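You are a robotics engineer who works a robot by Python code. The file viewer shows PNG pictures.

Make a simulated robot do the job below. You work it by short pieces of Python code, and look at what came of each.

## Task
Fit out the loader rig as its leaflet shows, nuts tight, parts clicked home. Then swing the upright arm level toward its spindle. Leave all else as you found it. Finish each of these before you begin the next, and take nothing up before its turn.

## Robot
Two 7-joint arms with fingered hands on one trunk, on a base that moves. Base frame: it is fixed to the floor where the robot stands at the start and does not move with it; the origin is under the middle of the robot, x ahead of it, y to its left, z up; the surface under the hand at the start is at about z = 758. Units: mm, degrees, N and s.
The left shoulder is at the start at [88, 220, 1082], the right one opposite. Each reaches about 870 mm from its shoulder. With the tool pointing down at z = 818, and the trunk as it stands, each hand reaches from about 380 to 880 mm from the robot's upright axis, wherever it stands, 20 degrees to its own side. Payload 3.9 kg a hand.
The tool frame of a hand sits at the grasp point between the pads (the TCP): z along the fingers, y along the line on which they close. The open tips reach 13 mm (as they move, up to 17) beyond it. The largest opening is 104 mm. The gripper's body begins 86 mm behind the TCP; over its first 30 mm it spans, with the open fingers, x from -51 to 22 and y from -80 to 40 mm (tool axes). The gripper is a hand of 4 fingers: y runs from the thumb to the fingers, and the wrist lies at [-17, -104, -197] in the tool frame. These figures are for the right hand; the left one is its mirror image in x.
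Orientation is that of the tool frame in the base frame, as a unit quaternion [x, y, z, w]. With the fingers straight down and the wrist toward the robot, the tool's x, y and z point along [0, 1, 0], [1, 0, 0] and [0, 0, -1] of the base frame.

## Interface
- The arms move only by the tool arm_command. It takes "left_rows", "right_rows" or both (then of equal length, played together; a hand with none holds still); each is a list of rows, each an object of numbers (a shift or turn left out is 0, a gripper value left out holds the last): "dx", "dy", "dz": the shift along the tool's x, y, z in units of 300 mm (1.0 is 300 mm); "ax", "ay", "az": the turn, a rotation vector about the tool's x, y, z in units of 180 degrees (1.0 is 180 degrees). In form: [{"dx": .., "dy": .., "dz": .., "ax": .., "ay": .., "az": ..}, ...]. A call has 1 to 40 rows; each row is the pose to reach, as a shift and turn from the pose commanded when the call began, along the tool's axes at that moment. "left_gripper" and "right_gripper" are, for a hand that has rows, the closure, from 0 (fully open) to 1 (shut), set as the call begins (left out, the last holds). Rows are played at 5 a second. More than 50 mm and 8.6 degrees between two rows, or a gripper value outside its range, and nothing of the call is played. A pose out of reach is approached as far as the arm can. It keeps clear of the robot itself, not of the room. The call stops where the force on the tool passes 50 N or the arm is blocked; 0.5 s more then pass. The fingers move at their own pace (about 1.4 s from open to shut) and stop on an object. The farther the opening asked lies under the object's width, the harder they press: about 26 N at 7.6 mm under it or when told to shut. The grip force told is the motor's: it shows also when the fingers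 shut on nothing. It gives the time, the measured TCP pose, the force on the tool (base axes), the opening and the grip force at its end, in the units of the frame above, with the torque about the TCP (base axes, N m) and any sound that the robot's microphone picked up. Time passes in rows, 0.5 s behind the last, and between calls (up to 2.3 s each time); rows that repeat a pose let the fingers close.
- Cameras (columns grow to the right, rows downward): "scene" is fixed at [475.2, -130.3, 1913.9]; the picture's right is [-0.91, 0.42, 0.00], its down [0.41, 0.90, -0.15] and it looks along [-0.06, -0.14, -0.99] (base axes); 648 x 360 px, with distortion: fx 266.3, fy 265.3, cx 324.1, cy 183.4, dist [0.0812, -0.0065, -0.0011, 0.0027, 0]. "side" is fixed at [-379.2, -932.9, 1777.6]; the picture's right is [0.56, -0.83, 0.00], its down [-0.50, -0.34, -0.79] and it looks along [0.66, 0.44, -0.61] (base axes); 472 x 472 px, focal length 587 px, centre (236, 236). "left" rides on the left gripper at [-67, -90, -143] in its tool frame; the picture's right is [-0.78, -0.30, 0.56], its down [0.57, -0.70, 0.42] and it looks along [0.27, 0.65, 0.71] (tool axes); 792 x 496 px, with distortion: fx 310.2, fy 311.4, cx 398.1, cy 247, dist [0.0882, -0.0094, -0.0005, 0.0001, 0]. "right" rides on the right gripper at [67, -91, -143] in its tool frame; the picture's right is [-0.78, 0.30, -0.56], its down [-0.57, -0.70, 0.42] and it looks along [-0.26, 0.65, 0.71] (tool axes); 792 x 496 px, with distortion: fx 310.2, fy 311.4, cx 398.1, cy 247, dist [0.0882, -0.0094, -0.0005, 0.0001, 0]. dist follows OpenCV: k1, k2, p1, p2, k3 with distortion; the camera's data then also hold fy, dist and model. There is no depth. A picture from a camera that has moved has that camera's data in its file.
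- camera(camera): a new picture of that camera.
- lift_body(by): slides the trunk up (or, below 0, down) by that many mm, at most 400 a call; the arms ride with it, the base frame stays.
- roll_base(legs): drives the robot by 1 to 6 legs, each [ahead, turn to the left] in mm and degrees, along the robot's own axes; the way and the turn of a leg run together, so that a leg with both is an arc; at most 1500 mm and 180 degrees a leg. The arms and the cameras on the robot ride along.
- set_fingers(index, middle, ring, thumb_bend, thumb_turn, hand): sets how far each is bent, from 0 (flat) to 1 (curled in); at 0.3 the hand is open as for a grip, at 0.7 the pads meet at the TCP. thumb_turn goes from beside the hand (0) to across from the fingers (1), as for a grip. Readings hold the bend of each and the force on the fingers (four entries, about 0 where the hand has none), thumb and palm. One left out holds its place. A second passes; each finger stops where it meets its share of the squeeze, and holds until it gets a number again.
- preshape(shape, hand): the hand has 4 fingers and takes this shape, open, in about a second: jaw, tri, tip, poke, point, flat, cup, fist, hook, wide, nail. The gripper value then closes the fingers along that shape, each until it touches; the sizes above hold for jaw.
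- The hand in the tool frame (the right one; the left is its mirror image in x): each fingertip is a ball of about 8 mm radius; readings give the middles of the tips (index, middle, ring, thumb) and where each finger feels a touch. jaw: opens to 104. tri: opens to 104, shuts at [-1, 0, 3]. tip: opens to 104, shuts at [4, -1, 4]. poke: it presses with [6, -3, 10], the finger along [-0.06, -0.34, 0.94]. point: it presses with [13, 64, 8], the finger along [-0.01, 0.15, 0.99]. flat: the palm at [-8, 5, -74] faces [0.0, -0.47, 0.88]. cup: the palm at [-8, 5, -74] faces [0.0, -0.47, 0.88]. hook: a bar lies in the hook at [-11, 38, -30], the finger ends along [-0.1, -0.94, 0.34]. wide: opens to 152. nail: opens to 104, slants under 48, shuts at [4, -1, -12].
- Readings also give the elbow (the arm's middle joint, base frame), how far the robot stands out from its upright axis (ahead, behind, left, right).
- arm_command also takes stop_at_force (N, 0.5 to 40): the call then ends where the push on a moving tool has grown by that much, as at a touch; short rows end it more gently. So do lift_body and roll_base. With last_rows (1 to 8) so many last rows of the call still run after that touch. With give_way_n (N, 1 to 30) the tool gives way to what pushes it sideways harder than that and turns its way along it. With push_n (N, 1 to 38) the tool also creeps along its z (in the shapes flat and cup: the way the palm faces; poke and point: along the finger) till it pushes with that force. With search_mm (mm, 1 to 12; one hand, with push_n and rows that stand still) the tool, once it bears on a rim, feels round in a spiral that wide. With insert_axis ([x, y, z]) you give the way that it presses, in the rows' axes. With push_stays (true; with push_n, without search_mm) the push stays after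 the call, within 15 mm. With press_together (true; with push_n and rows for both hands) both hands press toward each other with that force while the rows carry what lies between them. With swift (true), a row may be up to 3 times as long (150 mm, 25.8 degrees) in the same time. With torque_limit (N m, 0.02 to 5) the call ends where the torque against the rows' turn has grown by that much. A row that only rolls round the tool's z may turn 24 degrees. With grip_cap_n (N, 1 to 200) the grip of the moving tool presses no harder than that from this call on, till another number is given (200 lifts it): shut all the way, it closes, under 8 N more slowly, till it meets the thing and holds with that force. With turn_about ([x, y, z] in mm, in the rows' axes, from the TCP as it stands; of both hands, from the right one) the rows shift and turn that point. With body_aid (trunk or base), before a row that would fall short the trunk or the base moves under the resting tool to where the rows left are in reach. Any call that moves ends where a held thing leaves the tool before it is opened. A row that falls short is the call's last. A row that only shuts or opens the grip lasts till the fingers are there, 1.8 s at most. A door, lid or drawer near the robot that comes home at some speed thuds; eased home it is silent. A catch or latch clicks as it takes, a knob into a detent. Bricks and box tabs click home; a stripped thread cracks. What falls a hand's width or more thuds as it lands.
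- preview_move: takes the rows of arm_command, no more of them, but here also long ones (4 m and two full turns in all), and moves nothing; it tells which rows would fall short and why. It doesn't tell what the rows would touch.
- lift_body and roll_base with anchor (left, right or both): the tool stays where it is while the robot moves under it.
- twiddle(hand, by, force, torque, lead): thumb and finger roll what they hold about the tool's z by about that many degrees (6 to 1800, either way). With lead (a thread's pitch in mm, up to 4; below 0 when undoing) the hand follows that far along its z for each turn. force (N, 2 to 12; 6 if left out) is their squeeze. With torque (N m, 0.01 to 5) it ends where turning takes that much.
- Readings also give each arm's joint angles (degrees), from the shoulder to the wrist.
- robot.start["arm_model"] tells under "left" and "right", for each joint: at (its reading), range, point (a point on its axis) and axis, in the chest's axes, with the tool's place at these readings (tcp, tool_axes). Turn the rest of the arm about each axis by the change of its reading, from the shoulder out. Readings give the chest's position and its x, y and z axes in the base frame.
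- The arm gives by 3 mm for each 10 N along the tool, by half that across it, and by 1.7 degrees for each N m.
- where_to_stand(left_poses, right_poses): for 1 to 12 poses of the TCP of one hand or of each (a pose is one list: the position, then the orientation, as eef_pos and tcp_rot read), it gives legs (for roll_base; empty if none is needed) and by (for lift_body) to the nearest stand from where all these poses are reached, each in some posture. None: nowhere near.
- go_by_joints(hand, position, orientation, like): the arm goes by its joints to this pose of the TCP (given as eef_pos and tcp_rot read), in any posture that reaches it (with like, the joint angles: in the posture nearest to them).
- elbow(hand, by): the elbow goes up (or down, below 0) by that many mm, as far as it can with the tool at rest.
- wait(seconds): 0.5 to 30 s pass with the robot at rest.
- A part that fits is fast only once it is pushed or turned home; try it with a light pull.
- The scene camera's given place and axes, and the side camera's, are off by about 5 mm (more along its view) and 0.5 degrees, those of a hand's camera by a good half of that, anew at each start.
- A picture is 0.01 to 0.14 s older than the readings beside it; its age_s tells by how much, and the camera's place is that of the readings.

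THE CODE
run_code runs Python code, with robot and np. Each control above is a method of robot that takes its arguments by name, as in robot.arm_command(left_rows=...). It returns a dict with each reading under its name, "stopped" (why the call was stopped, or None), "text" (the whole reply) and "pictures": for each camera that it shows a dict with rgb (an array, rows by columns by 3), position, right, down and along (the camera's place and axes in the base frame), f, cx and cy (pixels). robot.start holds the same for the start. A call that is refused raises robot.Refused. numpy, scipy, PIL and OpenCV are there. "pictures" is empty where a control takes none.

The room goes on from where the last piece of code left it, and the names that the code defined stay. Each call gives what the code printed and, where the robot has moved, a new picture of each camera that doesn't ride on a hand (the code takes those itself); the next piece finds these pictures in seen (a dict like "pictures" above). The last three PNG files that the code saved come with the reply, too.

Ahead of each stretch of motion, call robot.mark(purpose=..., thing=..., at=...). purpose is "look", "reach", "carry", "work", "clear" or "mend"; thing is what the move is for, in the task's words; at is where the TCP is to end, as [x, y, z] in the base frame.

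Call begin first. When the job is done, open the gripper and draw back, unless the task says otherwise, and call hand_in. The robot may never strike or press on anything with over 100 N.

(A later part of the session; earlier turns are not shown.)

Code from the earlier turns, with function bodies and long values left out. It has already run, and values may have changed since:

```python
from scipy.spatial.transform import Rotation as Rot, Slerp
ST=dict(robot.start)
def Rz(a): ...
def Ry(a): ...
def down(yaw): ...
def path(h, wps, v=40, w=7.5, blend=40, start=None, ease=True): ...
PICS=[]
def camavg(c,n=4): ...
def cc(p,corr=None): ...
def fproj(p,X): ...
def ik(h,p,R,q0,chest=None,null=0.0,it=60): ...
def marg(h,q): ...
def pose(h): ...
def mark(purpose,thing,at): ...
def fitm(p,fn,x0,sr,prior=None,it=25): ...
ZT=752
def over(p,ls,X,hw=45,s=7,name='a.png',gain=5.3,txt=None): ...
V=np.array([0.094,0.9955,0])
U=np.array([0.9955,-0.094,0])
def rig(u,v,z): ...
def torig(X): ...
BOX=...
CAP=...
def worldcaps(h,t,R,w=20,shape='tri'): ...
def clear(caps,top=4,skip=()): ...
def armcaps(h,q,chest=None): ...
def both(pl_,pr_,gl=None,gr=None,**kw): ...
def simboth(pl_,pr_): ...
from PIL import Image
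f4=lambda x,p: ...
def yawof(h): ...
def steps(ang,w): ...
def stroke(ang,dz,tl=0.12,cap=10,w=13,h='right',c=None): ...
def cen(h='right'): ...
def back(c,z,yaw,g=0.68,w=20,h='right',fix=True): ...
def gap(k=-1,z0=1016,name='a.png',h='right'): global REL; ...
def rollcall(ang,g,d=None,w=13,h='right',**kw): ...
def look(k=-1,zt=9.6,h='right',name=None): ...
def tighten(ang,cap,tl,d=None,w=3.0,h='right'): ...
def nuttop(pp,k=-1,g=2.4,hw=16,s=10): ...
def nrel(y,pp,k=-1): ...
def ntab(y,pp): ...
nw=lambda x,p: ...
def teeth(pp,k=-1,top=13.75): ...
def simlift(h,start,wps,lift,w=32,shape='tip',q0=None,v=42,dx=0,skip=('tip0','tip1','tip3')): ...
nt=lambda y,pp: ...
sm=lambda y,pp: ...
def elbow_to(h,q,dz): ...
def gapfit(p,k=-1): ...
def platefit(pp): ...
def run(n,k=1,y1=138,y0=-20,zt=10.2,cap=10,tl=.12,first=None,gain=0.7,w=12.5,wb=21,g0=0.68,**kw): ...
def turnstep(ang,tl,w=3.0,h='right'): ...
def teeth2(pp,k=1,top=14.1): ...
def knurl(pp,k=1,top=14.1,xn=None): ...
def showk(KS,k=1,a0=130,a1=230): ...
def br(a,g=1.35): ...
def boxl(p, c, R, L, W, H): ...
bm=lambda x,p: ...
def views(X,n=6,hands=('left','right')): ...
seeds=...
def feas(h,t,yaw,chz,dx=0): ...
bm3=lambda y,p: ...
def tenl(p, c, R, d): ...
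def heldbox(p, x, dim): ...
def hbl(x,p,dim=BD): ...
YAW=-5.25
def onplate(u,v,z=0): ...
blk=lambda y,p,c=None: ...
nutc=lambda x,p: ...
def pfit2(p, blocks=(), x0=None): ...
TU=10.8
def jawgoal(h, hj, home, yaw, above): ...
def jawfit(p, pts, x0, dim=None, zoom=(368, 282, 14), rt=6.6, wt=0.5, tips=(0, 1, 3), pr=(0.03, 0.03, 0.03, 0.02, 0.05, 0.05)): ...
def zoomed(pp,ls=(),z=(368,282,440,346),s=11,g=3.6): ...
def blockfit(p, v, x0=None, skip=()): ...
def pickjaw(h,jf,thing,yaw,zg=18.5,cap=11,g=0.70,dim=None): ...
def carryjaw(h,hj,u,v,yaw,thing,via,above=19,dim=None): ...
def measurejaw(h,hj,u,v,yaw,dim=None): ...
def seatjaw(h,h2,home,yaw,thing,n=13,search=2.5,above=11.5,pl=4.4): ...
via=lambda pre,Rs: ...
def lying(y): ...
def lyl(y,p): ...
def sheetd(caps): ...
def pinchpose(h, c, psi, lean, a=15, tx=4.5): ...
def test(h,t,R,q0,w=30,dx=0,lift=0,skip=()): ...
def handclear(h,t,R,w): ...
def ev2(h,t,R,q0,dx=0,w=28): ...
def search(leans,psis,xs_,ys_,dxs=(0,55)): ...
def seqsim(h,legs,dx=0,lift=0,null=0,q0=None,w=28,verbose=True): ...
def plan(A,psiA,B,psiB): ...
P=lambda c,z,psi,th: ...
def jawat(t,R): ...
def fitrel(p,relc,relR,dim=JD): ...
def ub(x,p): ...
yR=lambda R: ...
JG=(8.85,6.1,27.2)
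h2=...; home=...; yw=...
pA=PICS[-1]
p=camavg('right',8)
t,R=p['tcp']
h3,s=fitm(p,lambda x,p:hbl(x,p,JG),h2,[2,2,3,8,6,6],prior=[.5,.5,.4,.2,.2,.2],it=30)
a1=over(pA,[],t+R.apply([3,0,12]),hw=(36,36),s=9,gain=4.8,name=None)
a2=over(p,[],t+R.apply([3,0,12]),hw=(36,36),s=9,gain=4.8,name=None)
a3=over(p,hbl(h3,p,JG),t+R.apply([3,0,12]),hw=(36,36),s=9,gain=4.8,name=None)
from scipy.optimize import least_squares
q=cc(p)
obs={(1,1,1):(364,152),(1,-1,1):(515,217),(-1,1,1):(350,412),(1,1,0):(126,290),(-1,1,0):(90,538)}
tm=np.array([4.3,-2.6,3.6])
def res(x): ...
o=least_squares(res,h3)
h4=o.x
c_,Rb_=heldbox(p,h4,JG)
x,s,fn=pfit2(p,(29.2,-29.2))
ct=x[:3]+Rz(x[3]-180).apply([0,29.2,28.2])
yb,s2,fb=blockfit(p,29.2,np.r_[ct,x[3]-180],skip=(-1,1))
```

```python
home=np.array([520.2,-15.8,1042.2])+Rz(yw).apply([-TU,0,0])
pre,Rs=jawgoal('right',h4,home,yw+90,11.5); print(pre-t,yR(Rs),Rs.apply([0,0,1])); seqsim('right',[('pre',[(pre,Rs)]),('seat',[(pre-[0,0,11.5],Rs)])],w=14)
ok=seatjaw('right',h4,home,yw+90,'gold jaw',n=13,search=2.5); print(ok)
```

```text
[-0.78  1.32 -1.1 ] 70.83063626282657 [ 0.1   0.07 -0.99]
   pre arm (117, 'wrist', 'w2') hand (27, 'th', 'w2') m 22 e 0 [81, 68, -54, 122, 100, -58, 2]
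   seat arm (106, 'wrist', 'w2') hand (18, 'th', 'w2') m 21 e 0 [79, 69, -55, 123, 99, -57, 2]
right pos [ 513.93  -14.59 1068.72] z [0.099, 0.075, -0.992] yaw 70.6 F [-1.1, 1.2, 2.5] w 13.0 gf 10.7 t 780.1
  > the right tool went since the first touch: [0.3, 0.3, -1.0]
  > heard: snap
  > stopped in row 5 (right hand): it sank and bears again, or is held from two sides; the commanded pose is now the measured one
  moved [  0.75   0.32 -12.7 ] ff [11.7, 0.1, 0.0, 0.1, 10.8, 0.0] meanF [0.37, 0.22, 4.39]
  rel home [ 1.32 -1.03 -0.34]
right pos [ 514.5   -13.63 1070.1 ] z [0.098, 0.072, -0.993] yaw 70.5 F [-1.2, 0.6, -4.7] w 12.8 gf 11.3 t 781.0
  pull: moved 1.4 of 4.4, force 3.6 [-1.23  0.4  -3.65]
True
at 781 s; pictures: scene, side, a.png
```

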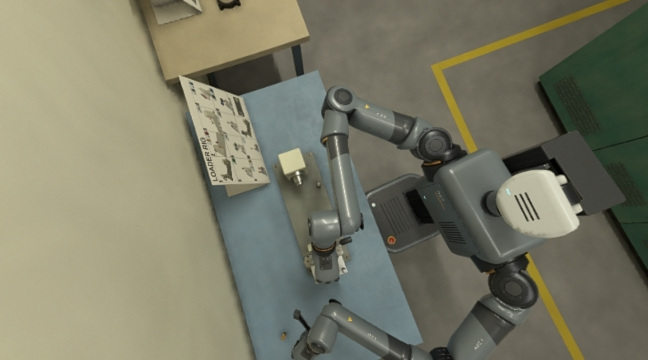

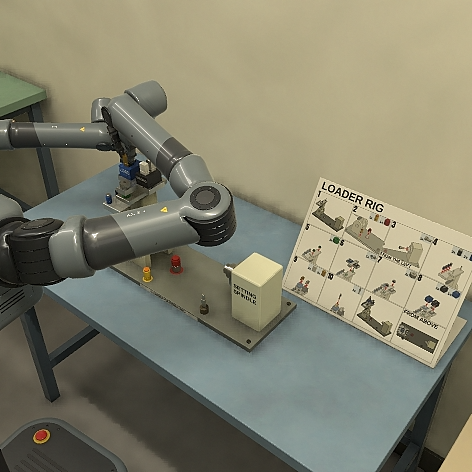

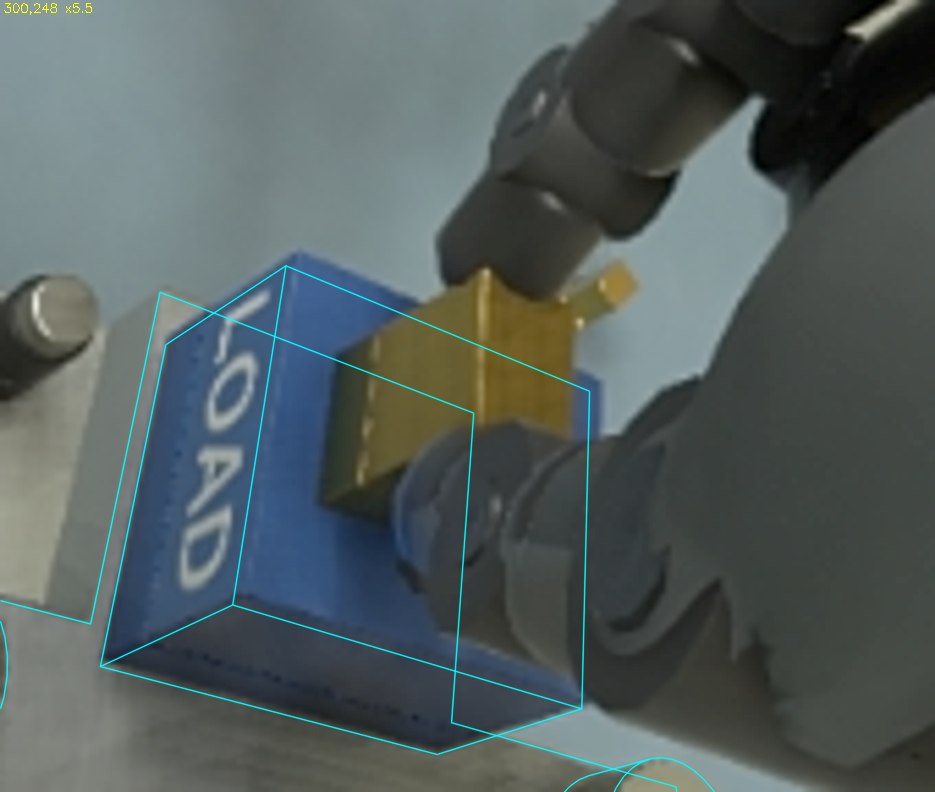

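```python
print(ST['chest position'],ST['left_joint angles'],ST['right_joint angles'])
gA=np.array([800,190.]); 
for dx in(0,30,55,70):
  for cz in(1050,1128,1200):
    print(dx,cz,feas('left',np.r_[gA,774],60.5,cz,dx),feas('left',onplate(TU,29.2,50),-80,cz,dx))
```

```text
[0.7, 0.6, 1126.1] [66.6, 47.4, -65.5, 88.4, 42.7, -86.1, 89.8] [79.0, 68.3, -54.7, 122.1, 98.9, -57.2, 2.2]
0 1050 None (np.float64(36.77866137842989), array([ 86.53,  50.66, -47.07,  99.78, 107.57, -78.22,  -8.39]))
0 1128 None (np.float64(37.68891512746839), array([ 75.1 ,  49.32, -46.33, 106.31,  98.62, -74.59,  -8.3 ]))
0 1200 None (np.float64(35.181229958047254), array([ 59.59,  40.93, -39.67, 108.82,  84.11, -78.66, -10.1 ]))
30 1050 (np.float64(31.407521494794295), array([ 74.82,  18.88, -69.39,  37.25,  42.31, -83.59,  97.48])) (np.float64(37.109806329460326), array([ 85.39,  53.69, -45.83, 106.89, 108.18, -77.14,  -4.15]))
30 1128 None (np.float64(30.877170648241872), array([ 67.  ,  45.38, -37.18, 113.12,  92.13, -81.49,  -3.35]))
30 1200 None (np.float64(28.211024722488418), array([ 56.48,  42.09, -38.24, 115.79,  82.6 , -79.59,  -6.08]))
55 1050 (np.float64(25.72371792604575), array([ 71.52,  27.69, -70.12,  55.09,  42.64, -89.28, 103.78])) (np.float64(31.626260419709794), array([ 77.99,  49.75, -36.26, 112.33, 102.49, -83.37,   1.17]))
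55 1128 (np.float64(33.806699047498284), array([ 65.62,  18.89, -67.55,  42.05,  34.94, -81.19, 102.76])) (np.float64(25.354670242850375), array([ 65.67,  47.23, -36.48, 118.65,  92.33, -81.07,   0.17]))
55 1200 None (np.float64(22.665821094360297), array([ 54.75,  43.77, -37.97, 121.33,  82.07, -79.45,  -2.69]))
70 1050 (np.float64(23.733787158194232), array([ 70.7 ,  31.68, -71.46,  62.8 ,  43.91, -91.27, 107.03])) (np.float64(28.550416018030916), array([ 76.97,  50.28, -34.94, 115.45, 102.49, -83.63,   3.4 ]))
70 1128 (np.float64(30.228229540105175), array([ 63.05,  23.26, -67.06,  51.57,  33.89, -84.77, 105.51])) (np.float64(22.174406371362025), array([ 64.94,  48.24, -36.01, 121.83,  92.43, -80.85,   2.26]))
70 1200 (np.float64(29.44765497038044), array([ 61.73,  12.36, -70.36,  31.45,  33.06, -72.73, 104.83])) (np.float64(19.46247139796813), array([ 53.74,  44.65, -37.77, 124.54,  81.68, -79.43,  -0.68]))
at 781 s; pictures: none, as the robot has not moved
```

```python
BOX['g1']=(-17.2,-4.6,20,38,1040,1068)
tl,Rl_=pose('left')
for lean in(-20,-15,-10,10,15,20):
    tp,Rp=pinchpose('left',np.r_[gA,ZT+15.5],46.5,lean,a=15,tx=2.5)
    tq,Rq=pinchpose('left',onplate(TU,29.2,28.2+15.5),YAW-90,lean,a=15,tx=2.5)
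    print('lean',lean,np.round(tp),np.round(Rp.apply([0,0,1]),2),np.round(yR(Rp)),np.round(yR(Rq)))
    mid=pinchpose('left',[690,130,1040],0,lean,a=15,tx=2.5); mid2=pinchpose('left',[590,40,1120],-60,lean,a=15,tx=2.5)
    seqsim('left',[('pick',[(tp+[0,0,40],Rp),(tp,Rp)]),('carry',[(tp+[0,0,70],Rp),mid,mid2,(tq+[0,0,40],Rq),(tq+[0,0,19],Rq)]),('seat',[(tq,Rq)])],w=20)
```

```text
lean -20 [796. 193. 769.] [ 0.28 -0.2  -0.94] 61.0 -80.0
   pick arm (52, 'wrist', 'shelf') hand (128, 'cam', 'c3') m 32 e 0 [63, 24, -69, 44, 34, -63, 116]
   carry arm (53, 'wrist', 'shelf') hand (21, 'f0', 'w1') m 23 e 0 [76, 38, -39, 86, 109, -90, -8]
   seat arm (121, 'wrist', 'g1') hand (13, 'f0', 'blueT') m 25 e 0 [74, 38, -40, 87, 108, -89, -8]
lean -15 [797. 192. 770.] [ 0.22 -0.15 -0.97] 62.0 -80.0
   pick arm (50, 'fore', 'shelf') hand (127, 'cam', 'c3') m 31 e 0 [67, 18, -72, 35, 37, -64, 111]
   carry arm (53, 'wrist', 'shelf') hand (22, 'f0', 'w1') m 26 e 0 [75, 40, -39, 91, 106, -88, -8]
   seat arm (120, 'wrist', 'g1') hand (13, 'f0', 'blueT') m 28 e 0 [73, 40, -40, 92, 105, -86, -9]
lean -10 [797. 192. 770.] [ 0.16 -0.09 -0.98] 62.0 -80.0
   pick arm (41, 'fore', 'shelf') hand (127, 'cam', 'c3') m 18 e 0 [79, 10, -119, 21, 86, -56, 108]
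   carry arm (56, 'wrist', 'shelf') hand (22, 'f0', 'g1') m 30 e 0 [103, 56, -78, 94, 133, -63, -21]
   seat arm (118, 'wrist', 'g1') hand (13, 'f0', 'blueT') m 31 e 0 [101, 56, -79, 95, 132, -61, -21]
lean 10 [798. 192. 771.] [-0.1   0.15 -0.98] 61.0 -81.0
   pick arm (17, 'fore', 'shelf') hand (127, 'cam', 'c3') m 9 e 56 [78, 3, -121, 11, 89, -73, 94]
   carry arm (-42, 'wrist', 'ears') hand (20, 'f0', 'g1') m 0 e 755 [117, 65, -95, 113, 125, -39, -21]
   seat arm (113, 'wrist', 'g1') hand (12, 'f0', 'g1') m 30 e 0 [117, 65, -97, 114, 124, -36, -20]
lean 15 [798. 191. 771.] [-0.16  0.21 -0.97] 60.0 -81.0
   pick arm (20, 'fore', 'shelf') hand (126, 'hub', 'shelf') m 25 e 68 [84, 11, -122, 32, 89, -76, 101]
   carry arm (34, 'fore', 'c3') hand (19, 'f0', 'g1') m 24 e 61 [118, 67, -96, 117, 117, -35, -17]
   seat arm (111, 'wrist', 'g1') hand (11, 'f0', 'g1') m 25 e 0 [117, 67, -98, 119, 115, -32, -15]
lean 20 [798. 191. 772.] [-0.22  0.27 -0.94] 60.0 -82.0
   pick arm (14, 'fore', 'shelf') hand (126, 'hub', 'shelf') m 21 e 81 [82, 7, -123, 24, 89, -79, 95]
   carry arm (26, 'fore', 'c3') hand (19, 'f0', 'g1') m 21 e 74 [123, 68, -102, 122, 111, -28, -13]
   seat arm (109, 'wrist', 'g1') hand (10, 'f0', 'g1') m 21 e 0 [122, 68, -105, 123, 107, -25, -10]
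at 781 s; pictures: none, as the robot has not moved
```

```python
for cz in(1126,1180,1250):
    for yaw in(-60,-30,0,30,50,60,70,80,90):
        a=feas('right',[425,-296,815],yaw,cz); b2=feas('right',onplate(0,29.2,72),yaw,cz)
        print(cz,yaw,None if a is None else (round(a[0]),np.round(a[1]).astype(int).tolist()),None if b2 is None else (round(b2[0]),np.round(b2[1]).astype(int).tolist()))
print(CAP)
S0=np.array([425,-296,800.]); out=[]
for q_ in PICS:
    if q_['name'] in('left','right') and 'rgb' in q_:
        try:
            qq=cc(q_); d=S0-qq['position']; uv=fproj(qq,S0)[0]
            if d@qq['along']>0.5*np.linalg.norm(d) and 20<uv[0]<770 and 20<uv[1]<476: out.append((round(np.linalg.norm(d)),q_['i'],q_['name'],np.round(uv).tolist()))
        except Exception as e: pass
print(sorted(out)[:20])
```

```text
1126 -60 (14, [-7, -5, -12, 126, -40, -101, 53]) (18, [132, 40, -103, 105, 108, -97, 139])
1126 -30 (8, [-14, 9, -11, 136, -16, -91, 35]) (23, [120, 52, -91, 118, 88, -92, 117])
1126 0 (4, [-18, 27, -3, 140, 16, -81, 19]) (19, [92, 57, -65, 125, 70, -92, 86])
1126 30 (8, [-11, 113, -28, 136, 40, -14, 49]) (20, [72, 53, -44, 124, 69, -87, 50])
1126 50 (12, [-16, 55, 6, 132, 73, -69, -25]) (24, [68, 52, -38, 120, 79, -82, 27])
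1126 60 (16, [-15, 73, 2, 128, 89, -58, -34]) (27, [68, 52, -36, 117, 85, -81, 15])
1126 70 (19, [-5, 90, -11, 125, 109, -49, -49]) (31, [68, 51, -36, 113, 92, -81, 3])
1126 80 (23, [0, 85, -12, 121, 111, -59, -58]) (35, [75, 55, -43, 109, 104, -77, -10])
1126 90 (26, [6, 82, -15, 118, 112, -67, -67]) (37, [78, 55, -45, 104, 111, -78, -22])
1180 -60 (21, [-12, 1, -14, 121, -36, -94, 62]) (21, [127, 38, -103, 108, 103, -94, 144])
1180 -30 (14, [-19, 14, -13, 130, -16, -82, 42]) (23, [113, 50, -92, 121, 80, -91, 122])
1180 0 (10, [-22, 26, -7, 134, 12, -71, 17]) (17, [77, 52, -60, 127, 58, -96, 86])
1180 30 (13, [18, 102, -64, 131, 24, -15, 54]) (18, [60, 47, -42, 126, 58, -89, 48])
1180 50 (17, [-17, 52, 0, 127, 68, -65, -29]) (21, [58, 49, -38, 123, 70, -82, 25])
1180 60 (20, [-14, 57, -1, 124, 77, -65, -39]) (24, [59, 49, -36, 120, 77, -80, 14])
1180 70 (23, [-9, 61, -4, 121, 86, -67, -49]) (28, [60, 49, -36, 116, 85, -80, 2])
1180 80 (27, [-4, 64, -8, 117, 93, -70, -59]) (32, [62, 48, -36, 112, 92, -80, -10])
1180 90 (30, [1, 67, -12, 114, 98, -74, -68]) (36, [69, 53, -44, 108, 104, -77, -22])
1250 -60 (29, [-15, 6, -17, 113, -33, -86, 73]) (22, [117, 36, -103, 110, 94, -93, 150])
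1250 -30 (24, [-21, 17, -16, 120, -17, -70, 50]) (22, [100, 47, -91, 122, 68, -93, 126])
1250 0 (20, [8, 85, -61, 124, -2, -40, 91]) (16, [75, 53, -71, 128, 50, -88, 91])
1250 30 (24, [14, 90, -66, 120, 12, -14, 59]) (19, [45, 37, -40, 125, 42, -91, 41])
1250 50 (25, [-16, 50, -8, 119, 64, -57, -34]) (21, [46, 42, -37, 123, 58, -82, 21])
1250 60 (28, [-12, 54, -10, 116, 74, -58, -45]) (23, [48, 44, -37, 121, 67, -79, 10])
1250 70 (31, [-8, 57, -13, 113, 82, -62, -55]) (26, [50, 45, -37, 118, 75, -78, -1])
1250 80 (35, [-3, 59, -16, 109, 88, -66, -65]) (30, [52, 45, -37, 114, 84, -78, -13])
1250 90 (38, [3, 61, -20, 106, 93, -70, -74]) (35, [56, 45, -39, 109, 92, -79, -24])
{'handle': (array([414.53, -46.18, 930.  ]), array([490.19, -53.32, 930.  ]), 10), 'stud1': (array([ 467.83,  -40.21, 1011.  ]), array([ 467.83,  -40.21, 1021.  ]), 3), 'stud2': (array([ 571.37,  -49.99, 1011.  ]), array([ 571.37,  -49.99, 1021.  ]), 3), 'yel': (array([ 440., -103.,  770.]), array([ 440., -103.,  790.]), 10), 'red': (array([ 509., -145.,  770.]), array([ 509., -145.,  798.]), 12), 'shaft': (array([ 425., -296.,  770.]), array([ 425., -296.,  817.]), 7), 'nose': (array([ 489.98, -359.67,  864.7 ]), array([ 492.8, -329.8,  864.7]), 18), 'c2': (array([541.  ,  30.81, 935.2 ]), array([541.  ,  30.81, 949.2 ]), 7), 'c0': (array([477.49,  36.81, 935.2 ]), array([477.49,  36.81, 949.2 ]), 7), 'c3': (array([572.76,  27.82, 935.2 ]), array([572.76,  27.82, 949.2 ]), 7), 'c1': (array([509.24,  33.81, 935.2 ]), array([509.24,  33.81, 949.2 ]), 7), 'g1': (array([468.23, -41.21, 990.  ]), array([468.23, -41.21, 991.  ]), 10), 'g2': (array([569.78, -49.72, 990.  ]), array([569.78, -49.72, 991.  ]), 10), 'leaf': (array([ 617., -402.,  756.]), array([ 762., -414., 1016.]), 4)}
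[(308, 20, 'right', [642.0, 460.0]), (312, 18, 'right', [570.0, 442.0]), (313, 19, 'right', [623.0, 459.0]), (397, 69, 'right', [193.0, 428.0]), (474, 74, 'left', [714.0, 58.0]), (501, 155, 'right', [453.0, 455.0]), (506, 196, 'left', [525.0, 219.0]), (508, 137, 'right', [459.0, 430.0]), (508, 141, 'right', [458.0, 428.0]), (509, 139, 'right', [456.0, 426.0]), (510, 143, 'right', [458.0, 429.0]), (511, 145, 'right', [456.0, 409.0]), (511, 151, 'right', [456.0, 413.0]), (511, 153, 'right', [458.0, 410.0]), (512, 147, 'right', [455.0, 409.0]), (514, 149, 'right', [457.0, 409.0]), (517, 195, 'left', [540.0, 223.0]), (530, 191, 'left', [468.0, 249.0]), (540, 190, 'left', [471.0, 255.0]), (549, 188, 'left', [433.0, 247.0])]
at 781 s; pictures: none, as the robot has not moved
```

```python
for yaw in(60,70,75,80,90):
    tt=np.array([425,-296,815.]); print(yaw,[clear([k for k in worldcaps('right',tt,down(yaw),30,sh)],3,('shaft',)) for sh in('tip','tri')])
t,R=pose('right'); hov=np.array([424,-299,862.])
wr=[(t+[0,0,-2],R),(t+[0,0,45],R),(np.array([455,-170,1090.]),down(73)),(hov+[0,0,70],down(73)),(hov,down(73))]
seqsim('right',[('out',wr[:2]),('over',wr[2:]),('down',[(np.array([425,-296,815.]),down(73))])],w=26)
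LEAN=-18
tp,Rp=pinchpose('left',np.r_[gA,ZT+15.5],46.5,LEAN,a=15,tx=2.5)
wl=[(tp+[-18,0,62],Rp),(tp+[0,0,36],Rp)]
seqsim('left',[('over',wl),('down',[(tp,Rp)])],w=30)
ims=[]
for i in(20,18,19):
    ims.append(over(PICS[i],[],np.array([425,-296,800.]),hw=40,s=7,gain=4.2,name=None))
Image.fromarray(np.hstack(ims)).save('a.png')
```

```text
60 [[('palm', 'spindle', 4), ('hub', 'spindle', 5), ('f2', 'nose', 13)], [('palm', 'spindle', 4), ('hub', 'spindle', 5), ('f2', 'nose', 13)]]
70 [[('hub', 'spindle', -1), ('palm', 'spindle', 3), ('f2', 'nose', 18)], [('hub', 'spindle', -1), ('palm', 'spindle', 3), ('f2', 'nose', 18)]]
75 [[('hub', 'spindle', -4), ('palm', 'spindle', 3), ('tip2', 'nose', 18)], [('hub', 'spindle', -4), ('palm', 'spindle', 3), ('tip2', 'nose', 18)]]
80 [[('hub', 'spindle', -6), ('palm', 'spindle', 4), ('tip2', 'nose', 18)], [('hub', 'spindle', -6), ('palm', 'spindle', 4), ('tip2', 'nose', 18)]]
90 [[('hub', 'spindle', -8), ('palm', 'spindle', 8), ('th', 'spindle', 15)], [('hub', 'spindle', -8), ('palm', 'spindle', 8), ('th', 'spindle', 15)]]
   out arm (127, 'wrist', 'w2') hand (29, 'f0', 'g1') m 23 e 0 [83, 67, -52, 119, 104, -62, 2]
   over arm (63, 'wrist', 'spindle') hand (23, 'th', 'spindle') m 14 e 0 [44, 108, -58, 127, 131, -44, -61]
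   down arm (18, 'wrist', 'spindle') hand (-3, 'hub', 'spindle') m 18 e 0 [41, 103, -62, 125, 126, -40, -61]
   over arm (54, 'wrist', 'shelf') hand (130, 'cam', 'c3') m 31 e 0 [66, 26, -68, 48, 35, -68, 114]
   down arm (51, 'wrist', 'shelf') hand (137, 'hub', 'shelf') m 38 e 0 [65, 22, -70, 41, 35, -63, 115]
at 781 s; pictures: a.png
```

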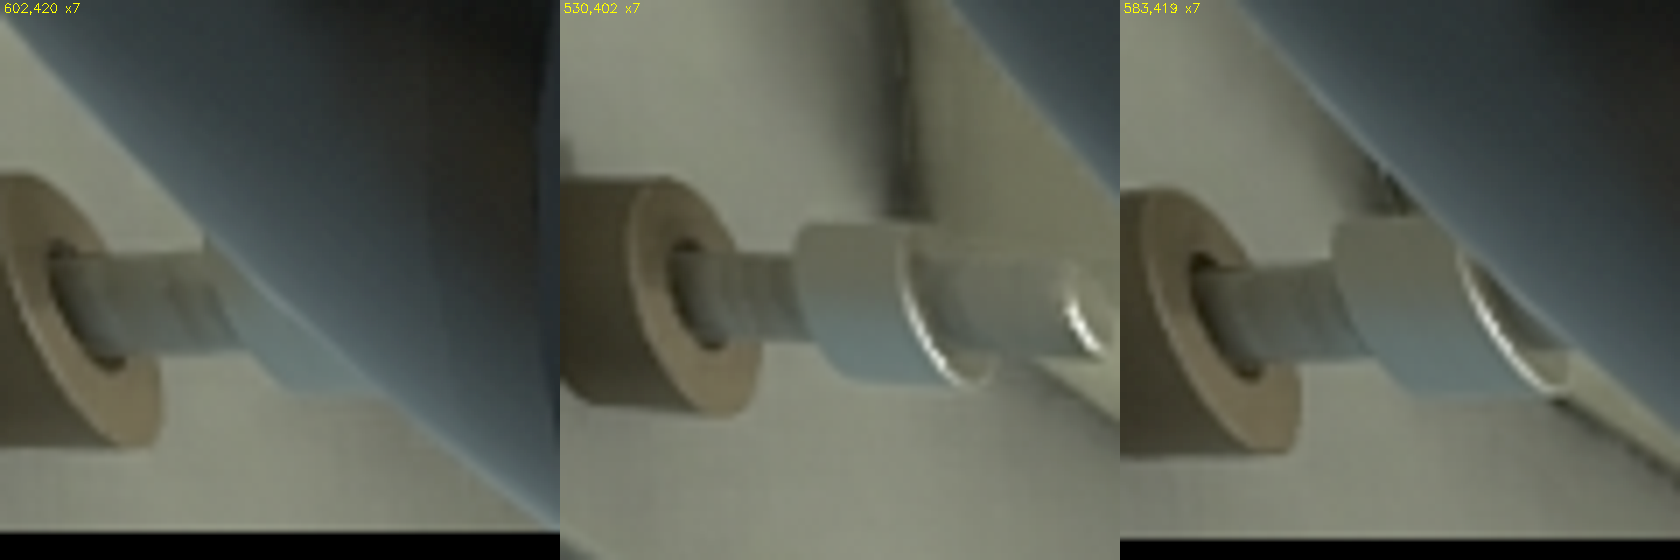

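```python
print(seeds); print({k:v for k,v in ST.items() if 'stands' in k or 'out' in k})
H0=rig(-70,-10,930); out=[]
for q_ in PICS:
    if q_['name'] in('left','right') and 'rgb' in q_:
        qq=cc(q_); d=H0-qq['position']; uv=fproj(qq,H0)[0]
        if d@qq['along']>0.5*np.linalg.norm(d) and 20<uv[0]<770 and 20<uv[1]<476: out.append((round(np.linalg.norm(d)),q_['i'],q_['name'],np.round(uv).tolist()))
print(sorted(out)[:60])
```

```text
{'left': [[30, 20, -30, 70, 20, -50, -40], [56, 65, -24, 95, 104, -87, -29], [60, 50, -65, 110, 40, -70, 70], [20, 30, -20, 90, 0, -60, 0]], 'right': [[30, 20, -30, 70, 20, -50, 40], [54, 49, -46, 102, 88, -68, -26], [60, 50, -65, 110, 40, -70, 70], [20, 30, -20, 90, 0, -60, 0]]}
{"right joints allow a turn about the tool's z of": [190.0, -170.0], 'stands out': [753.0, 235.0, 433.0, 491.0]}
[(103, 18, 'right', [438.0, 42.0]), (111, 19, 'right', [508.0, 20.0]), (172, 70, 'left', [676.0, 291.0]), (197, 68, 'left', [665.0, 307.0]), (214, 74, 'left', [690.0, 224.0]), (233, 21, 'right', [688.0, 170.0]), (234, 84, 'right', [321.0, 346.0]), (241, 121, 'right', [131.0, 459.0]), (245, 123, 'right', [134.0, 351.0]), (245, 127, 'right', [133.0, 354.0]), (245, 128, 'right', [133.0, 357.0]), (249, 176, 'right', [129.0, 303.0]), (251, 175, 'right', [141.0, 295.0]), (252, 180, 'left', [577.0, 427.0]), (252, 181, 'left', [577.0, 427.0]), (254, 166, 'right', [302.0, 367.0]), (254, 174, 'right', [149.0, 281.0]), (255, 102, 'right', [158.0, 284.0]), (255, 163, 'right', [307.0, 365.0]), (256, 83, 'right', [309.0, 352.0]), (256, 158, 'right', [303.0, 348.0]), (256, 159, 'right', [305.0, 357.0]), (256, 160, 'right', [305.0, 359.0]), (256, 161, 'right', [305.0, 359.0]), (256, 162, 'right', [306.0, 364.0]), (256, 164, 'right', [308.0, 368.0]), (257, 156, 'right',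 [301.0, 339.0]), (257, 157, 'right', [303.0, 341.0]), (257, 165, 'right', [310.0, 368.0]), (257, 173, 'right', [158.0, 272.0]), (260, 155, 'right', [324.0, 375.0]), (260, 172, 'right', [178.0, 261.0]), (263, 94, 'right', [318.0, 269.0]), (263, 101, 'right', [151.0, 286.0]), (263, 137, 'right', [334.0, 374.0]), (263, 140, 'right', [312.0, 326.0]), (263, 153, 'right', [335.0, 373.0]), (263, 171, 'right', [184.0, 253.0]), (264, 100, 'right', [151.0, 286.0]), (264, 139, 'right', [331.0, 373.0]), (264, 141, 'right', [332.0, 374.0]), (264, 145, 'right', [332.0, 372.0]), (264, 151, 'right', [332.0, 376.0]), (264, 152, 'right', [315.0, 322.0]), (264, 154, 'right', [315.0, 321.0]), (265, 135, 'right', [310.0, 332.0]), (265, 138, 'right', [312.0, 326.0]), (265, 142, 'right', [313.0, 325.0]), (265, 143, 'right', [333.0, 375.0]), (265, 147, 'right', [331.0, 372.0]), (265, 150, 'right', [317.0, 322.0]), (266, 136, 'right', [312.0, 323.0]), (266, 144, 'right', [316.0, 322.0]), (266, 146, 'right', [315.0, 325.0]), (266, 149, 'right', [334.0, 374.0]), (267, 148, 'right', [315.0, 324.0]), (267, 170, 'right', [198.0, 242.0]), (267, 185, 'left', [497.0, 466.0]), (272, 169, 'right', [216.0, 229.0]), (273, 168, 'right', [215.0, 228.0])]
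at 781 s; pictures: none, as the robot has not moved
```

```python
ims=[br(PICS[i]['rgb']) if False else np.clip(PICS[i]['rgb'].astype(float)**0.75*4.2,0,255).astype(np.uint8) for i in(21,74,84,18)]
Image.fromarray(np.vstack([np.hstack(ims[:2]),np.hstack(ims[2:])])).save('a.png')
import glob,os; print(sorted(glob.glob('*.png')))
```

```text
['a.png', 'b.png', 'c.png', 'left.png', 'right.png', 'side.png']
at 781 s; pictures: a.png
```

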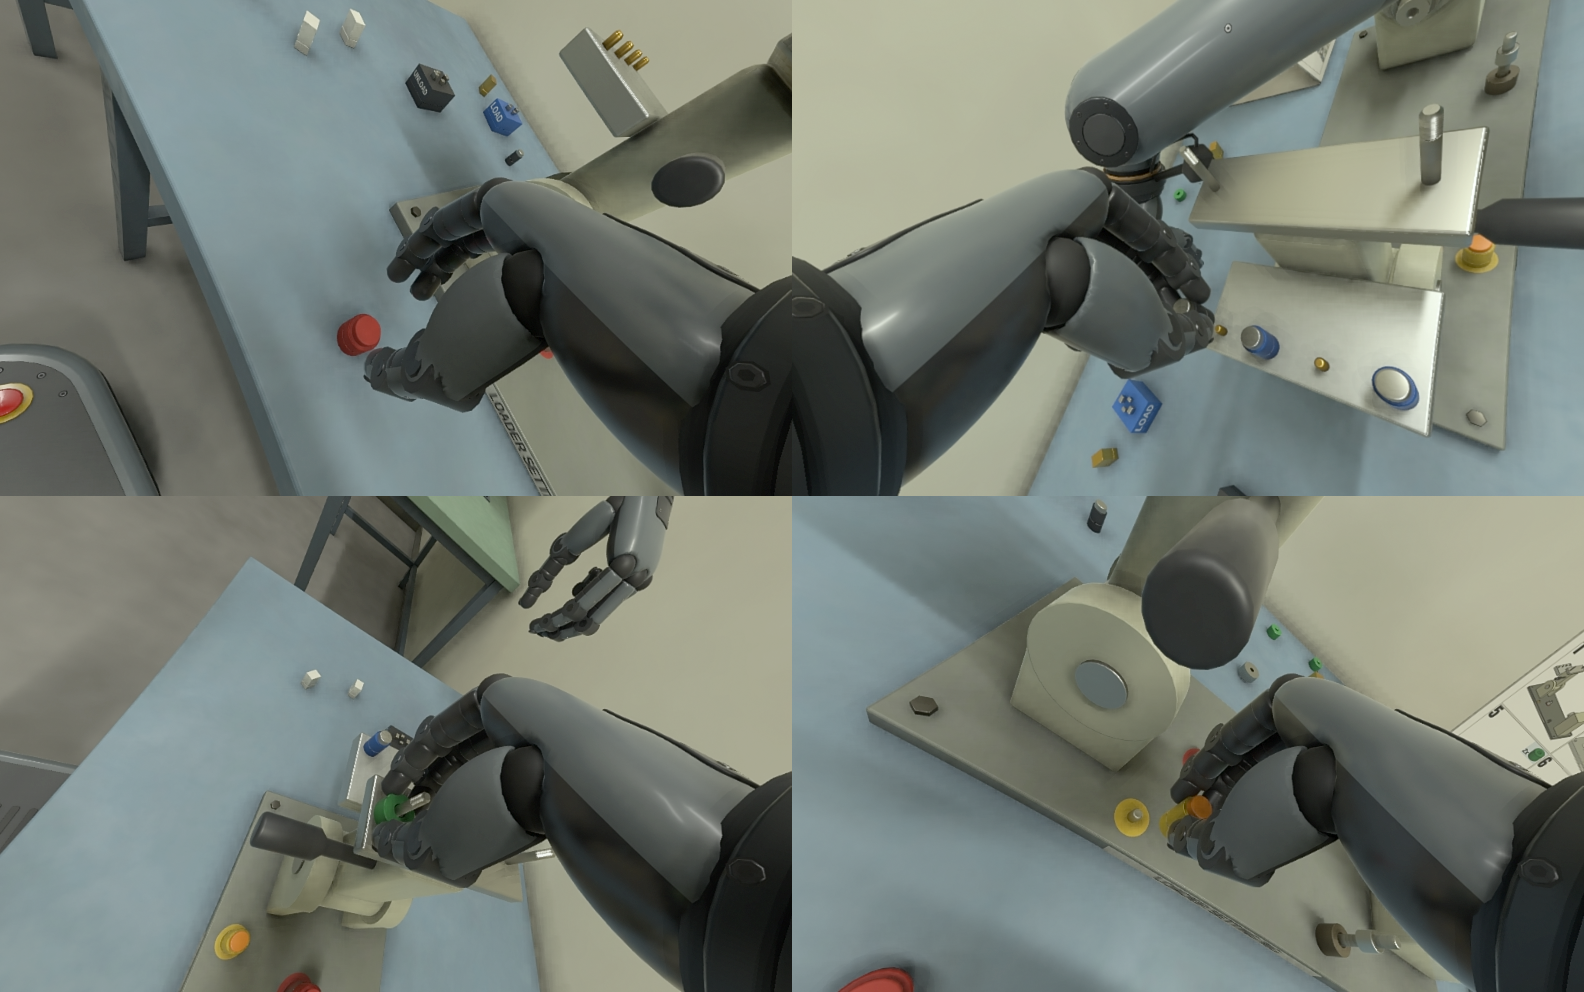

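```python
def tri_(obs):
    def r(X): return np.concatenate([fproj(cc(PICS[i]),X)[0]-uv for i,uv in obs])
    o=least_squares(r,rig(-80,0,880)); return o.x,np.round(o.fun,1)
for n_,ob in[('handle end',[(18,(407,117)),(21,(688,181)),(84,(259,334))]),('pivot',[(18,(309,189)),(84,(299,372))])]:
    X,e=tri_(ob); print(n_,X,torig(X),e)
def circU(c,r,n=40): a=np.linspace(0,2*np.pi,n); return c+r*np.outer(np.cos(a),V)+r*np.outer(np.sin(a),[0,0,1])
def hl(x,p):
    ls=[circU(rig(x[0],x[1],x[2]),x[3])]
    for (u0,u1,r) in[(x[0],x[4],x[3]),(x[4],-32,x[5])]:
        a=rig(u0,x[1],x[2]);b_=rig(u1,x[1],x[2]); d=cc(p)['position']-a; n=np.cross(U,d); n/=np.linalg.norm(n)
        ls+=[np.array([a+k*r*n,b_+k*r*n]) for k in(-1,1)]
    return ls
Xh=torig(tri_([(18,(407,117)),(21,(688,181)),(84,(259,334))])[0])
ids=[18,84,74,123,176]
xh,s=fitm([PICS[i] for i in ids],hl,[Xh[0],Xh[1],Xh[2],10,-70,6],[4,4,4,2,8,2],it=20); print(xh,s)
ims=[over(PICS[i],hl(xh,PICS[i]),rig(-80,xh[1],xh[2]),hw=90,s=2.5,gain=4.2,name=None) for i in ids+[21]]
Image.fromarray(np.vstack([np.hstack(ims[:3]),np.hstack(ims[3:])])).save('a.png')
```

```text
handle end [407.38 -48.14 930.99] [-111.43  -13.58  930.99] [ 0.  -0.7 -0.3  1.4 -0.8 -0.2]
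pivot [472.99 -42.34 823.29] [-46.66  -1.63 823.29] [ 1.8  3.1  3.  -4.8]
[-111.62  -12.83  928.4    10.9   -71.57    6.44] 8.37009471423185
at 781 s; pictures: a.png
```

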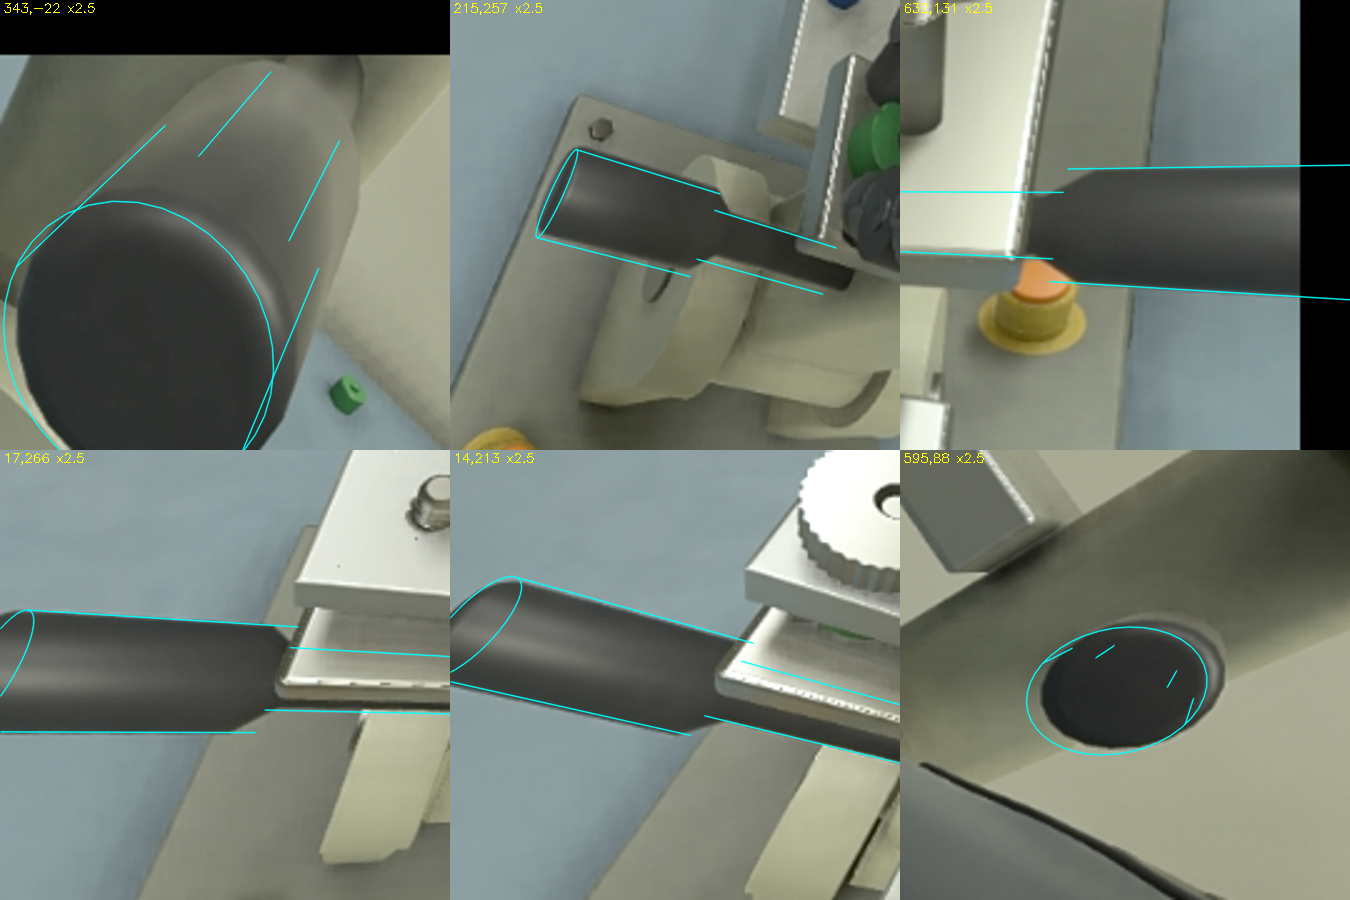

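```python
PV=rig(0,-1,832); HC=rig(-95,-12.5,931)
STATIC=('base','ears','spindle','table','yel','red','shaft','nose','leaf')
MOV=tuple(k for k in list(BOX)+list(CAP) if k not in STATIC)
RU=lambda a: Rot.from_rotvec(np.radians(a)*U)      # +a swings the arm toward -V
print(RU(90).apply([0,0,1]),V)
def swingpose(R0,th,t0=None):
    t0=HC if t0 is None else t0
    return PV+RU(th).apply(t0-PV),RU(th)*R0
def R0f(phi,rho):
    B_=Rot.from_matrix(np.array([np.cross(-V,U),-V,U]).T); return RU(rho)*B_*Ry(phi)
def swingsim(h,R0,dx,cz,t0=None,ths=range(0,91,15),w=24,q0s=None,shape='tri'):
    ch=np.array([dx,0,cz]); bestr=None
    for s in (q0s or seeds[h]):
        q=np.array(s,float); mm=999;cl=(999,);qs=[];bad=False
        for k,th in enumerate(ths):
            tt,RR=swingpose(R0,th,t0); q,e,_=ik(h,tt,RR,q,ch,null=1,it=50 if k==0 else 22)
            if e>1.5 or q[5]>-5: bad=True;break
            mm=min(mm,marg(h,q).min()); caps=armcaps(h,q,ch)+worldcaps(h,tt,RR,w,shape); qs.append(np.round(q).astype(int).tolist())
            a=clear(caps,1,MOV)[0]; cl=min(cl,(a[2],a[0],a[1],th))
            inv=[(PV+RU(-th).apply(a_-PV),PV+RU(-th).apply(b_-PV),r_,n_) for a_,b_,r_,n_ in caps]
            a=clear(inv,1,STATIC+('handle',))[0]; cl=min(cl,(a[2],a[0],a[1],th))
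        if not bad and (bestr is None or mm>bestr[0]): bestr=(round(mm),cl,qs[0],qs[-1])
    return bestr
import time; T0=time.time(); res_=[]
for phi in(-40,0,40):
    for rho in range(-180,180,30):
        R0=R0f(phi,rho)
        # quick test of the hand alone
        cl=min(clear(worldcaps('right',*swingpose(R0,th),24,'tri'),1,MOV)[0][2] for th in(0,45,70,90))
        if cl<5: continue
        for dx in(0,-100,-200):
            o=swingsim('right',R0,dx,1126,ths=(0,22,45,68,90),q0s=seeds['right'][:3])
            if o: res_.append((phi,rho,dx,o)); print(phi,rho,dx,o)
print(time.time()-T0)
```

```text
[-0.09 -1.    0.  ] [0.09 1.   0.  ]
-40 -90 0 (14, (-15, 'wrist', 'table', 0), [2, 3, -53, 86, -123, -100, 88], [-25, -4, -46, 115, -77, -88, 141])
-40 -90 -100 (15, (-14, 'wrist', 'table', 0), [17, 0, -47, 71, -114, -98, 94], [-5, -8, -35, 101, -68, -89, 139])
-40 -90 -200 (14, (-12, 'wrist', 'table', 0), [33, -4, -41, 48, -106, -97, 104], [14, -9, -26, 83, -59, -87, 141])
-40 -60 0 (12, (26, 'f0', 'top', 0), [-4, -9, -51, 89, -115, -103, 105], [-32, -5, -44, 129, -54, -79, 144])
-40 -60 -100 (11, (26, 'f0', 'top', 0), [15, -10, -43, 74, -103, -103, 108], [-10, -9, -31, 116, -44, -83, 142])
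-40 -60 -200 (12, (26, 'f0', 'top', 0), [35, -11, -37, 52, -91, -102, 117], [10, -9, -20, 98, -37, -82, 143])
-40 -30 0 (3, (26, 'tip1', 'yel', 90), [-7, -16, -52, 97, -101, -105, 118], [-38, -6, -35, 141, -22, -70, 142])
-40 -30 -100 (7, (26, 'tip1', 'yel', 90), [14, -16, -41, 83, -88, -105, 120], [-15, -9, -23, 126, -16, -77, 144])
-40 -30 -200 (10, (26, 'tip1', 'yel', 90), [35, -13, -34, 64, -73, -105, 127], [6, -9, -12, 109, -10, -77, 145])
-40 0 -100 (5, (19, 'tip1', 'yel', 90), [12, -18, -40, 97, -70, -106, 131], [-18, -7, -11, 130, 20, -69, 145])
-40 0 -200 (8, (19, 'tip1', 'yel', 90), [32, -15, -30, 79, -56, -104, 137], [2, -8, -2, 112, 21, -69, 146])
-40 30 -100 (5, (10, 'palm', 'table', 90), [8, -18, -37, 112, -49, -104, 142], [-21, -2, -2, 125, 59, -59, 143])
-40 30 -200 (9, (10, 'palm', 'table', 90), [27, -14, -25, 95, -37, -100, 146], [-1, -4, 4, 108, 56, -60, 144])
0 30 -100 (9, (12, 'tip1', 'yel', 90), [122, 10, -128, 119, 71, -95, -75], [54, 68, -103, 127, -24, -58, -32])
0 30 -200 (16, (12, 'tip1', 'yel', 90), [104, 20, -123, 101, 52, -99, -94], [51, 62, -89, 112, -14, -46, -42])
0 60 -100 (6, (14, 'tip0', 'yel', 90), [107, 31, -118, 127, 48, -96, -63], [35, 72, -85, 119, -57, -39, 8])
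0 60 -200 (22, (14, 'tip0', 'yel', 90), [92, 35, -107, 109, 37, -93, -83], [26, 58, -62, 103, -47, -22, -6])
40 30 0 (1, (9, 'f1', 'yel', 90), [121, -19, -131, 100, 106, -114, -40], [104, 41, -132, 142, 35, -78, 14])
40 30 -100 (0, (9, 'f1', 'yel', 90), [110, -12, -138, 86, 88, -115, -54], [89, 50, -116, 126, 35, -76, -9])
40 60 -100 (11, (14, 'tip1', 'yel', 90), [117, 0, -126, 96, 88, -101, -38], [70, 71, -103, 133, 13, -52, -2])
40 60 -200 (10, (14, 'tip1', 'yel', 90), [100, 4, -122, 73, 68, -105, -57], [66, 62, -91, 114, 27, -46, -17])
40 90 -100 (7, (18, 'tip0', 'yel', 90), [114, 20, -114, 110, 77, -92, -24], [40, 81, -80, 125, -23, -19, 31])
40 90 -200 (23, (18, 'tip0', 'yel', 90), [102, 20, -109, 89, 66, -92, -41], [43, 68, -72, 111, 8, -16, 2])
57.51510572433472
at 781 s; pictures: none, as the robot has not moved
```

```python
T0=time.time()
for phi in(0,15,30):
    for rho in(45,60,75):
        for dx in(-150,-200,-250):
            o=swingsim('right',R0f(phi,rho),dx,1126,ths=(0,22,45,68,90),q0s=[[92,35,-107,109,37,-93,-83]])
            if o: print(phi,rho,dx,o)
for dx in(-150,-200,-250):
    for yaw in(-20,0,20,35):
        tt=np.array([425,-296,815.]); a=feas('right',tt,yaw,1126,dx); b2=feas('right',onplate(0,29.2,72),yaw,1126,dx)
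        print(dx,yaw,None if a is None else (round(a[0]),np.round(a[1]).astype(int).tolist(),clear(armcaps('right',a[1],[dx,0,1126])+worldcaps('right',tt,down(yaw),26,'tri'),1,('shaft',))),None if b2 is None else (round(b2[0]),np.round(b2[1]).astype(int).tolist()))
print(time.time()-T0)
```

```text
0 45 -150 (15, (15, 'tip1', 'yel', 90), [108, 25, -121, 115, 52, -96, -78], [43, 68, -87, 117, -33, -41, -19])
0 45 -200 (19, (15, 'tip1', 'yel', 90), [99, 28, -116, 105, 45, -96, -88], [40, 62, -79, 108, -28, -35, -25])
0 45 -250 (22, (15, 'tip1', 'yel', 90), [93, 27, -110, 94, 39, -93, -98], [39, 56, -72, 99, -21, -29, -35])
0 60 -150 (14, (14, 'tip0', 'yel', 90), [99, 34, -113, 119, 42, -95, -74], [30, 67, -74, 111, -53, -31, 4])
0 60 -200 (23, (14, 'tip0', 'yel', 90), [92, 35, -108, 109, 37, -92, -83], [26, 58, -62, 103, -47, -22, -6])
0 60 -250 (27, (14, 'tip0', 'yel', 90), [88, 33, -103, 98, 34, -88, -91], [25, 49, -54, 94, -37, -16, -22])
0 75 -150 (15, (11, 'cam', 'table', 90), [88, 42, -104, 122, 31, -92, -71], [17, 62, -57, 106, -81, -23, 35])
15 45 -150 (16, (14, 'tip1', 'yel', 90), [112, 11, -127, 105, 66, -99, -65], [57, 65, -97, 122, -10, -53, -19])
15 45 -200 (14, (14, 'tip1', 'yel', 90), [102, 15, -122, 94, 54, -101, -75], [55, 61, -90, 113, -4, -48, -26])
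15 45 -250 (14, (14, 'tip1', 'yel', 90), [92, 17, -114, 81, 42, -101, -87], [52, 56, -82, 104, 2, -44, -35])
15 60 -150 (17, (15, 'tip0', 'yel', 90), [108, 20, -120, 109, 58, -97, -58], [47, 69, -89, 120, -23, -41, -4])
15 60 -200 (18, (15, 'tip0', 'yel', 90), [99, 23, -115, 99, 49, -97, -68], [45, 64, -81, 111, -17, -36, -11])
15 60 -250 (19, (15, 'tip0', 'yel', 90), [91, 22, -108, 87, 41, -96, -79], [43, 57, -73, 102, -8, -31, -22])
15 75 -150 (15, (14, 'tip0', 'yel', 90), [101, 29, -113, 114, 49, -95, -53], [34, 69, -75, 115, -43, -29, 18])
15 75 -200 (21, (14, 'tip0', 'yel', 90), [94, 30, -107, 104, 43, -94, -63], [30, 61, -65, 106, -34, -23, 5])
15 75 -250 (25, (14, 'tip0', 'yel', 90), [88, 28, -102, 92, 38, -90, -72], [30, 53, -58, 98, -21, -18, -11])
30 45 -150 (10, (12, 'tip1', 'yel', 90), [110, 1, -130, 91, 75, -105, -57], [70, 62, -102, 123, 13, -60, -16])
30 45 -200 (8, (12, 'tip1', 'yel', 90), [99, 5, -125, 79, 61, -107, -68], [67, 58, -95, 114, 18, -56, -24])
30 45 -250 (7, (12, 'tip1', 'yel', 90), [85, 6, -113, 61, 38, -108, -84], [60, 52, -83, 103, 22, -55, -36])
30 60 -150 (15, (15, 'tip1', 'yel', 90), [111, 8, -124, 96, 73, -100, -49], [61, 68, -95, 124, 3, -47, -7])
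30 60 -200 (13, (15, 'tip1', 'yel', 90), [101, 11, -120, 85, 62, -102, -59], [59, 64, -89, 115, 10, -43, -14])
30 60 -250 (13, (15, 'tip1', 'yel', 90), [90, 10, -111, 70, 47, -102, -72], [55, 57, -80, 105, 18, -41, -26])
30 75 -150 (16, (15, 'tip0', 'yel', 90), [109, 18, -117, 102, 67, -96, -42], [49, 72, -86, 121, -12, -32, 8])
30 75 -200 (18, (15, 'tip0', 'yel', 90), [100, 19, -113, 92, 58, -97, -52], [47, 67, -79, 113, -2, -29, -2])
30 75 -250 (19, (15, 'tip0', 'yel', 90), [92, 17, -106, 78, 49, -96, -63], [46, 60, -72, 104, 10, -27, -16])
-150 -20 (31, [13, 43, -22, 113, 16, -82, 55], [('palm', 'spindle', 13)]) (28, [103, 40, -81, 86, 71, -87, 87])
-150 0 (31, [10, 32, -9, 113, 22, -78, 23], [('palm', 'spindle', 10)]) (35, [95, 44, -72, 90, 68, -80, 68])
-150 20 (33, [10, 42, -9, 111, 43, -72, 5], [('f2', 'nose', 9)]) (42, [90, 46, -65, 90, 73, -73, 45])
-150 35 (36, [13, 48, -10, 108, 59, -70, -11], [('f2', 'nose', 6)]) (45, [87, 46, -60, 87, 80, -70, 26])
-200 -20 (39, [33, 62, -46, 105, 32, -70, 71], [('palm', 'spindle', 13)]) (29, [100, 31, -76, 69, 67, -86, 78])
-200 0 (41, [21, 48, -23, 103, 33, -69, 34], [('palm', 'spindle', 10)]) (37, [94, 36, -70, 74, 66, -78, 59])
-200 20 (44, [20, 39, -11, 100, 43, -71, 2], [('f2', 'nose', 9)]) (43, [91, 38, -64, 74, 72, -72, 36])
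-200 35 (47, [26, 56, -24, 97, 67, -61, -10], [('f2', 'nose', 6)]) (45, [89, 38, -59, 70, 80, -70, 17])
-250 -20 (50, [49, 62, -62, 94, 39, -62, 74], [('palm', 'spindle', 13)]) (33, [100, 17, -71, 41, 62, -82, 64])
-250 0 (51, [39, 59, -47, 93, 44, -56, 44], [('palm', 'spindle', 10)]) (40, [96, 25, -67, 51, 65, -75, 47])
-250 20 (55, [40, 61, -45, 89, 63, -50, 14], [('f2', 'nose', 9)]) (46, [94, 26, -61, 50, 73, -69, 24])
-250 35 (60, [42, 59, -42, 84, 77, -53, -12], [('f2', 'nose', 6)]) (40, [95, 24, -57, 42, 81, -69, 2])
20.47834014892578
at 781 s; pictures: none, as the robot has not moved
```

```python
t,R=pose('right'); WAIT=np.array([625,-288,968.])
wr=[(t+[0,0,50],R),(np.array([600,-170,1085.]),down(30)),(WAIT,down(-15))]
seqsim('right',[('out',wr[:1]),('over',wr[1:])],w=26)
pr_=[(t+[0,0,-1.5],R),(t+[0,0,-1.5],R),(t+[0,0,6],R)]+path('right',wr,v=38,w=7.5,blend=25,start=(t+[0,0,6],R))
pl_=path('left',wl,v=25,w=5,blend=20); print(len(pr_),len(pl_)); simboth(pl_,pr_)
mark('reach','gold jaw',wl[-1][0])
r=both(pl_,pr_,gl=0.70,gr=0.76)
p=camavg('left',8); t,R=p['tcp']
jf,s=fitm(p,bm,[gA[0],gA[1],46.5,*JG],[6,6,10,.3,.3,1.],it=30); print(t,jf,s,p['tips'][[0,3]])
over(p,bm(jf,p),np.r_[jf[:2],ZT+15],hw=(70,55),s=7,gain=4.5)
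```

```text
out arm (131, 'wrist', 'w2') hand (33, 'f0', 'g1') m 23 e 0 [84, 67, -52, 118, 104, -62, 2]
   over arm (137, 'wrist', 'w2') hand (46, 'f0', 'w1') m 25 e 0 [70, 83, -70, 115, 60, -67, 72]
17 10
between arms 64 at 0 of 17
left pos [795.72 191.67 806.53] z [0.256, -0.177, -0.95] yaw 61.4 F [-0.5, 0.7, -0.5] w 30.2 gf 0.2 t 784.8
right pos [ 625.82 -286.74  967.52] z [0.005, 0.005, -1.0] yaw -14.6 F [-0.7, 0.0, 0.7] w 24.3 gf 0.1 t 784.8
  q [66.0, 26.0, -67.0, 48.0, 34.0, -69.0, 113.0] [69.0, 84.0, -69.0, 115.0, 60.0, -66.0, 72.0]
[795.72 191.67 806.53] [800.3  188.54  46.88   8.78   5.87  28.19] 11.526381210186262 [[ -8.9  22.2   4.6]
 [  0.5 -23.9   3.7]]
at 785 s; pictures: scene, side, a.png
```

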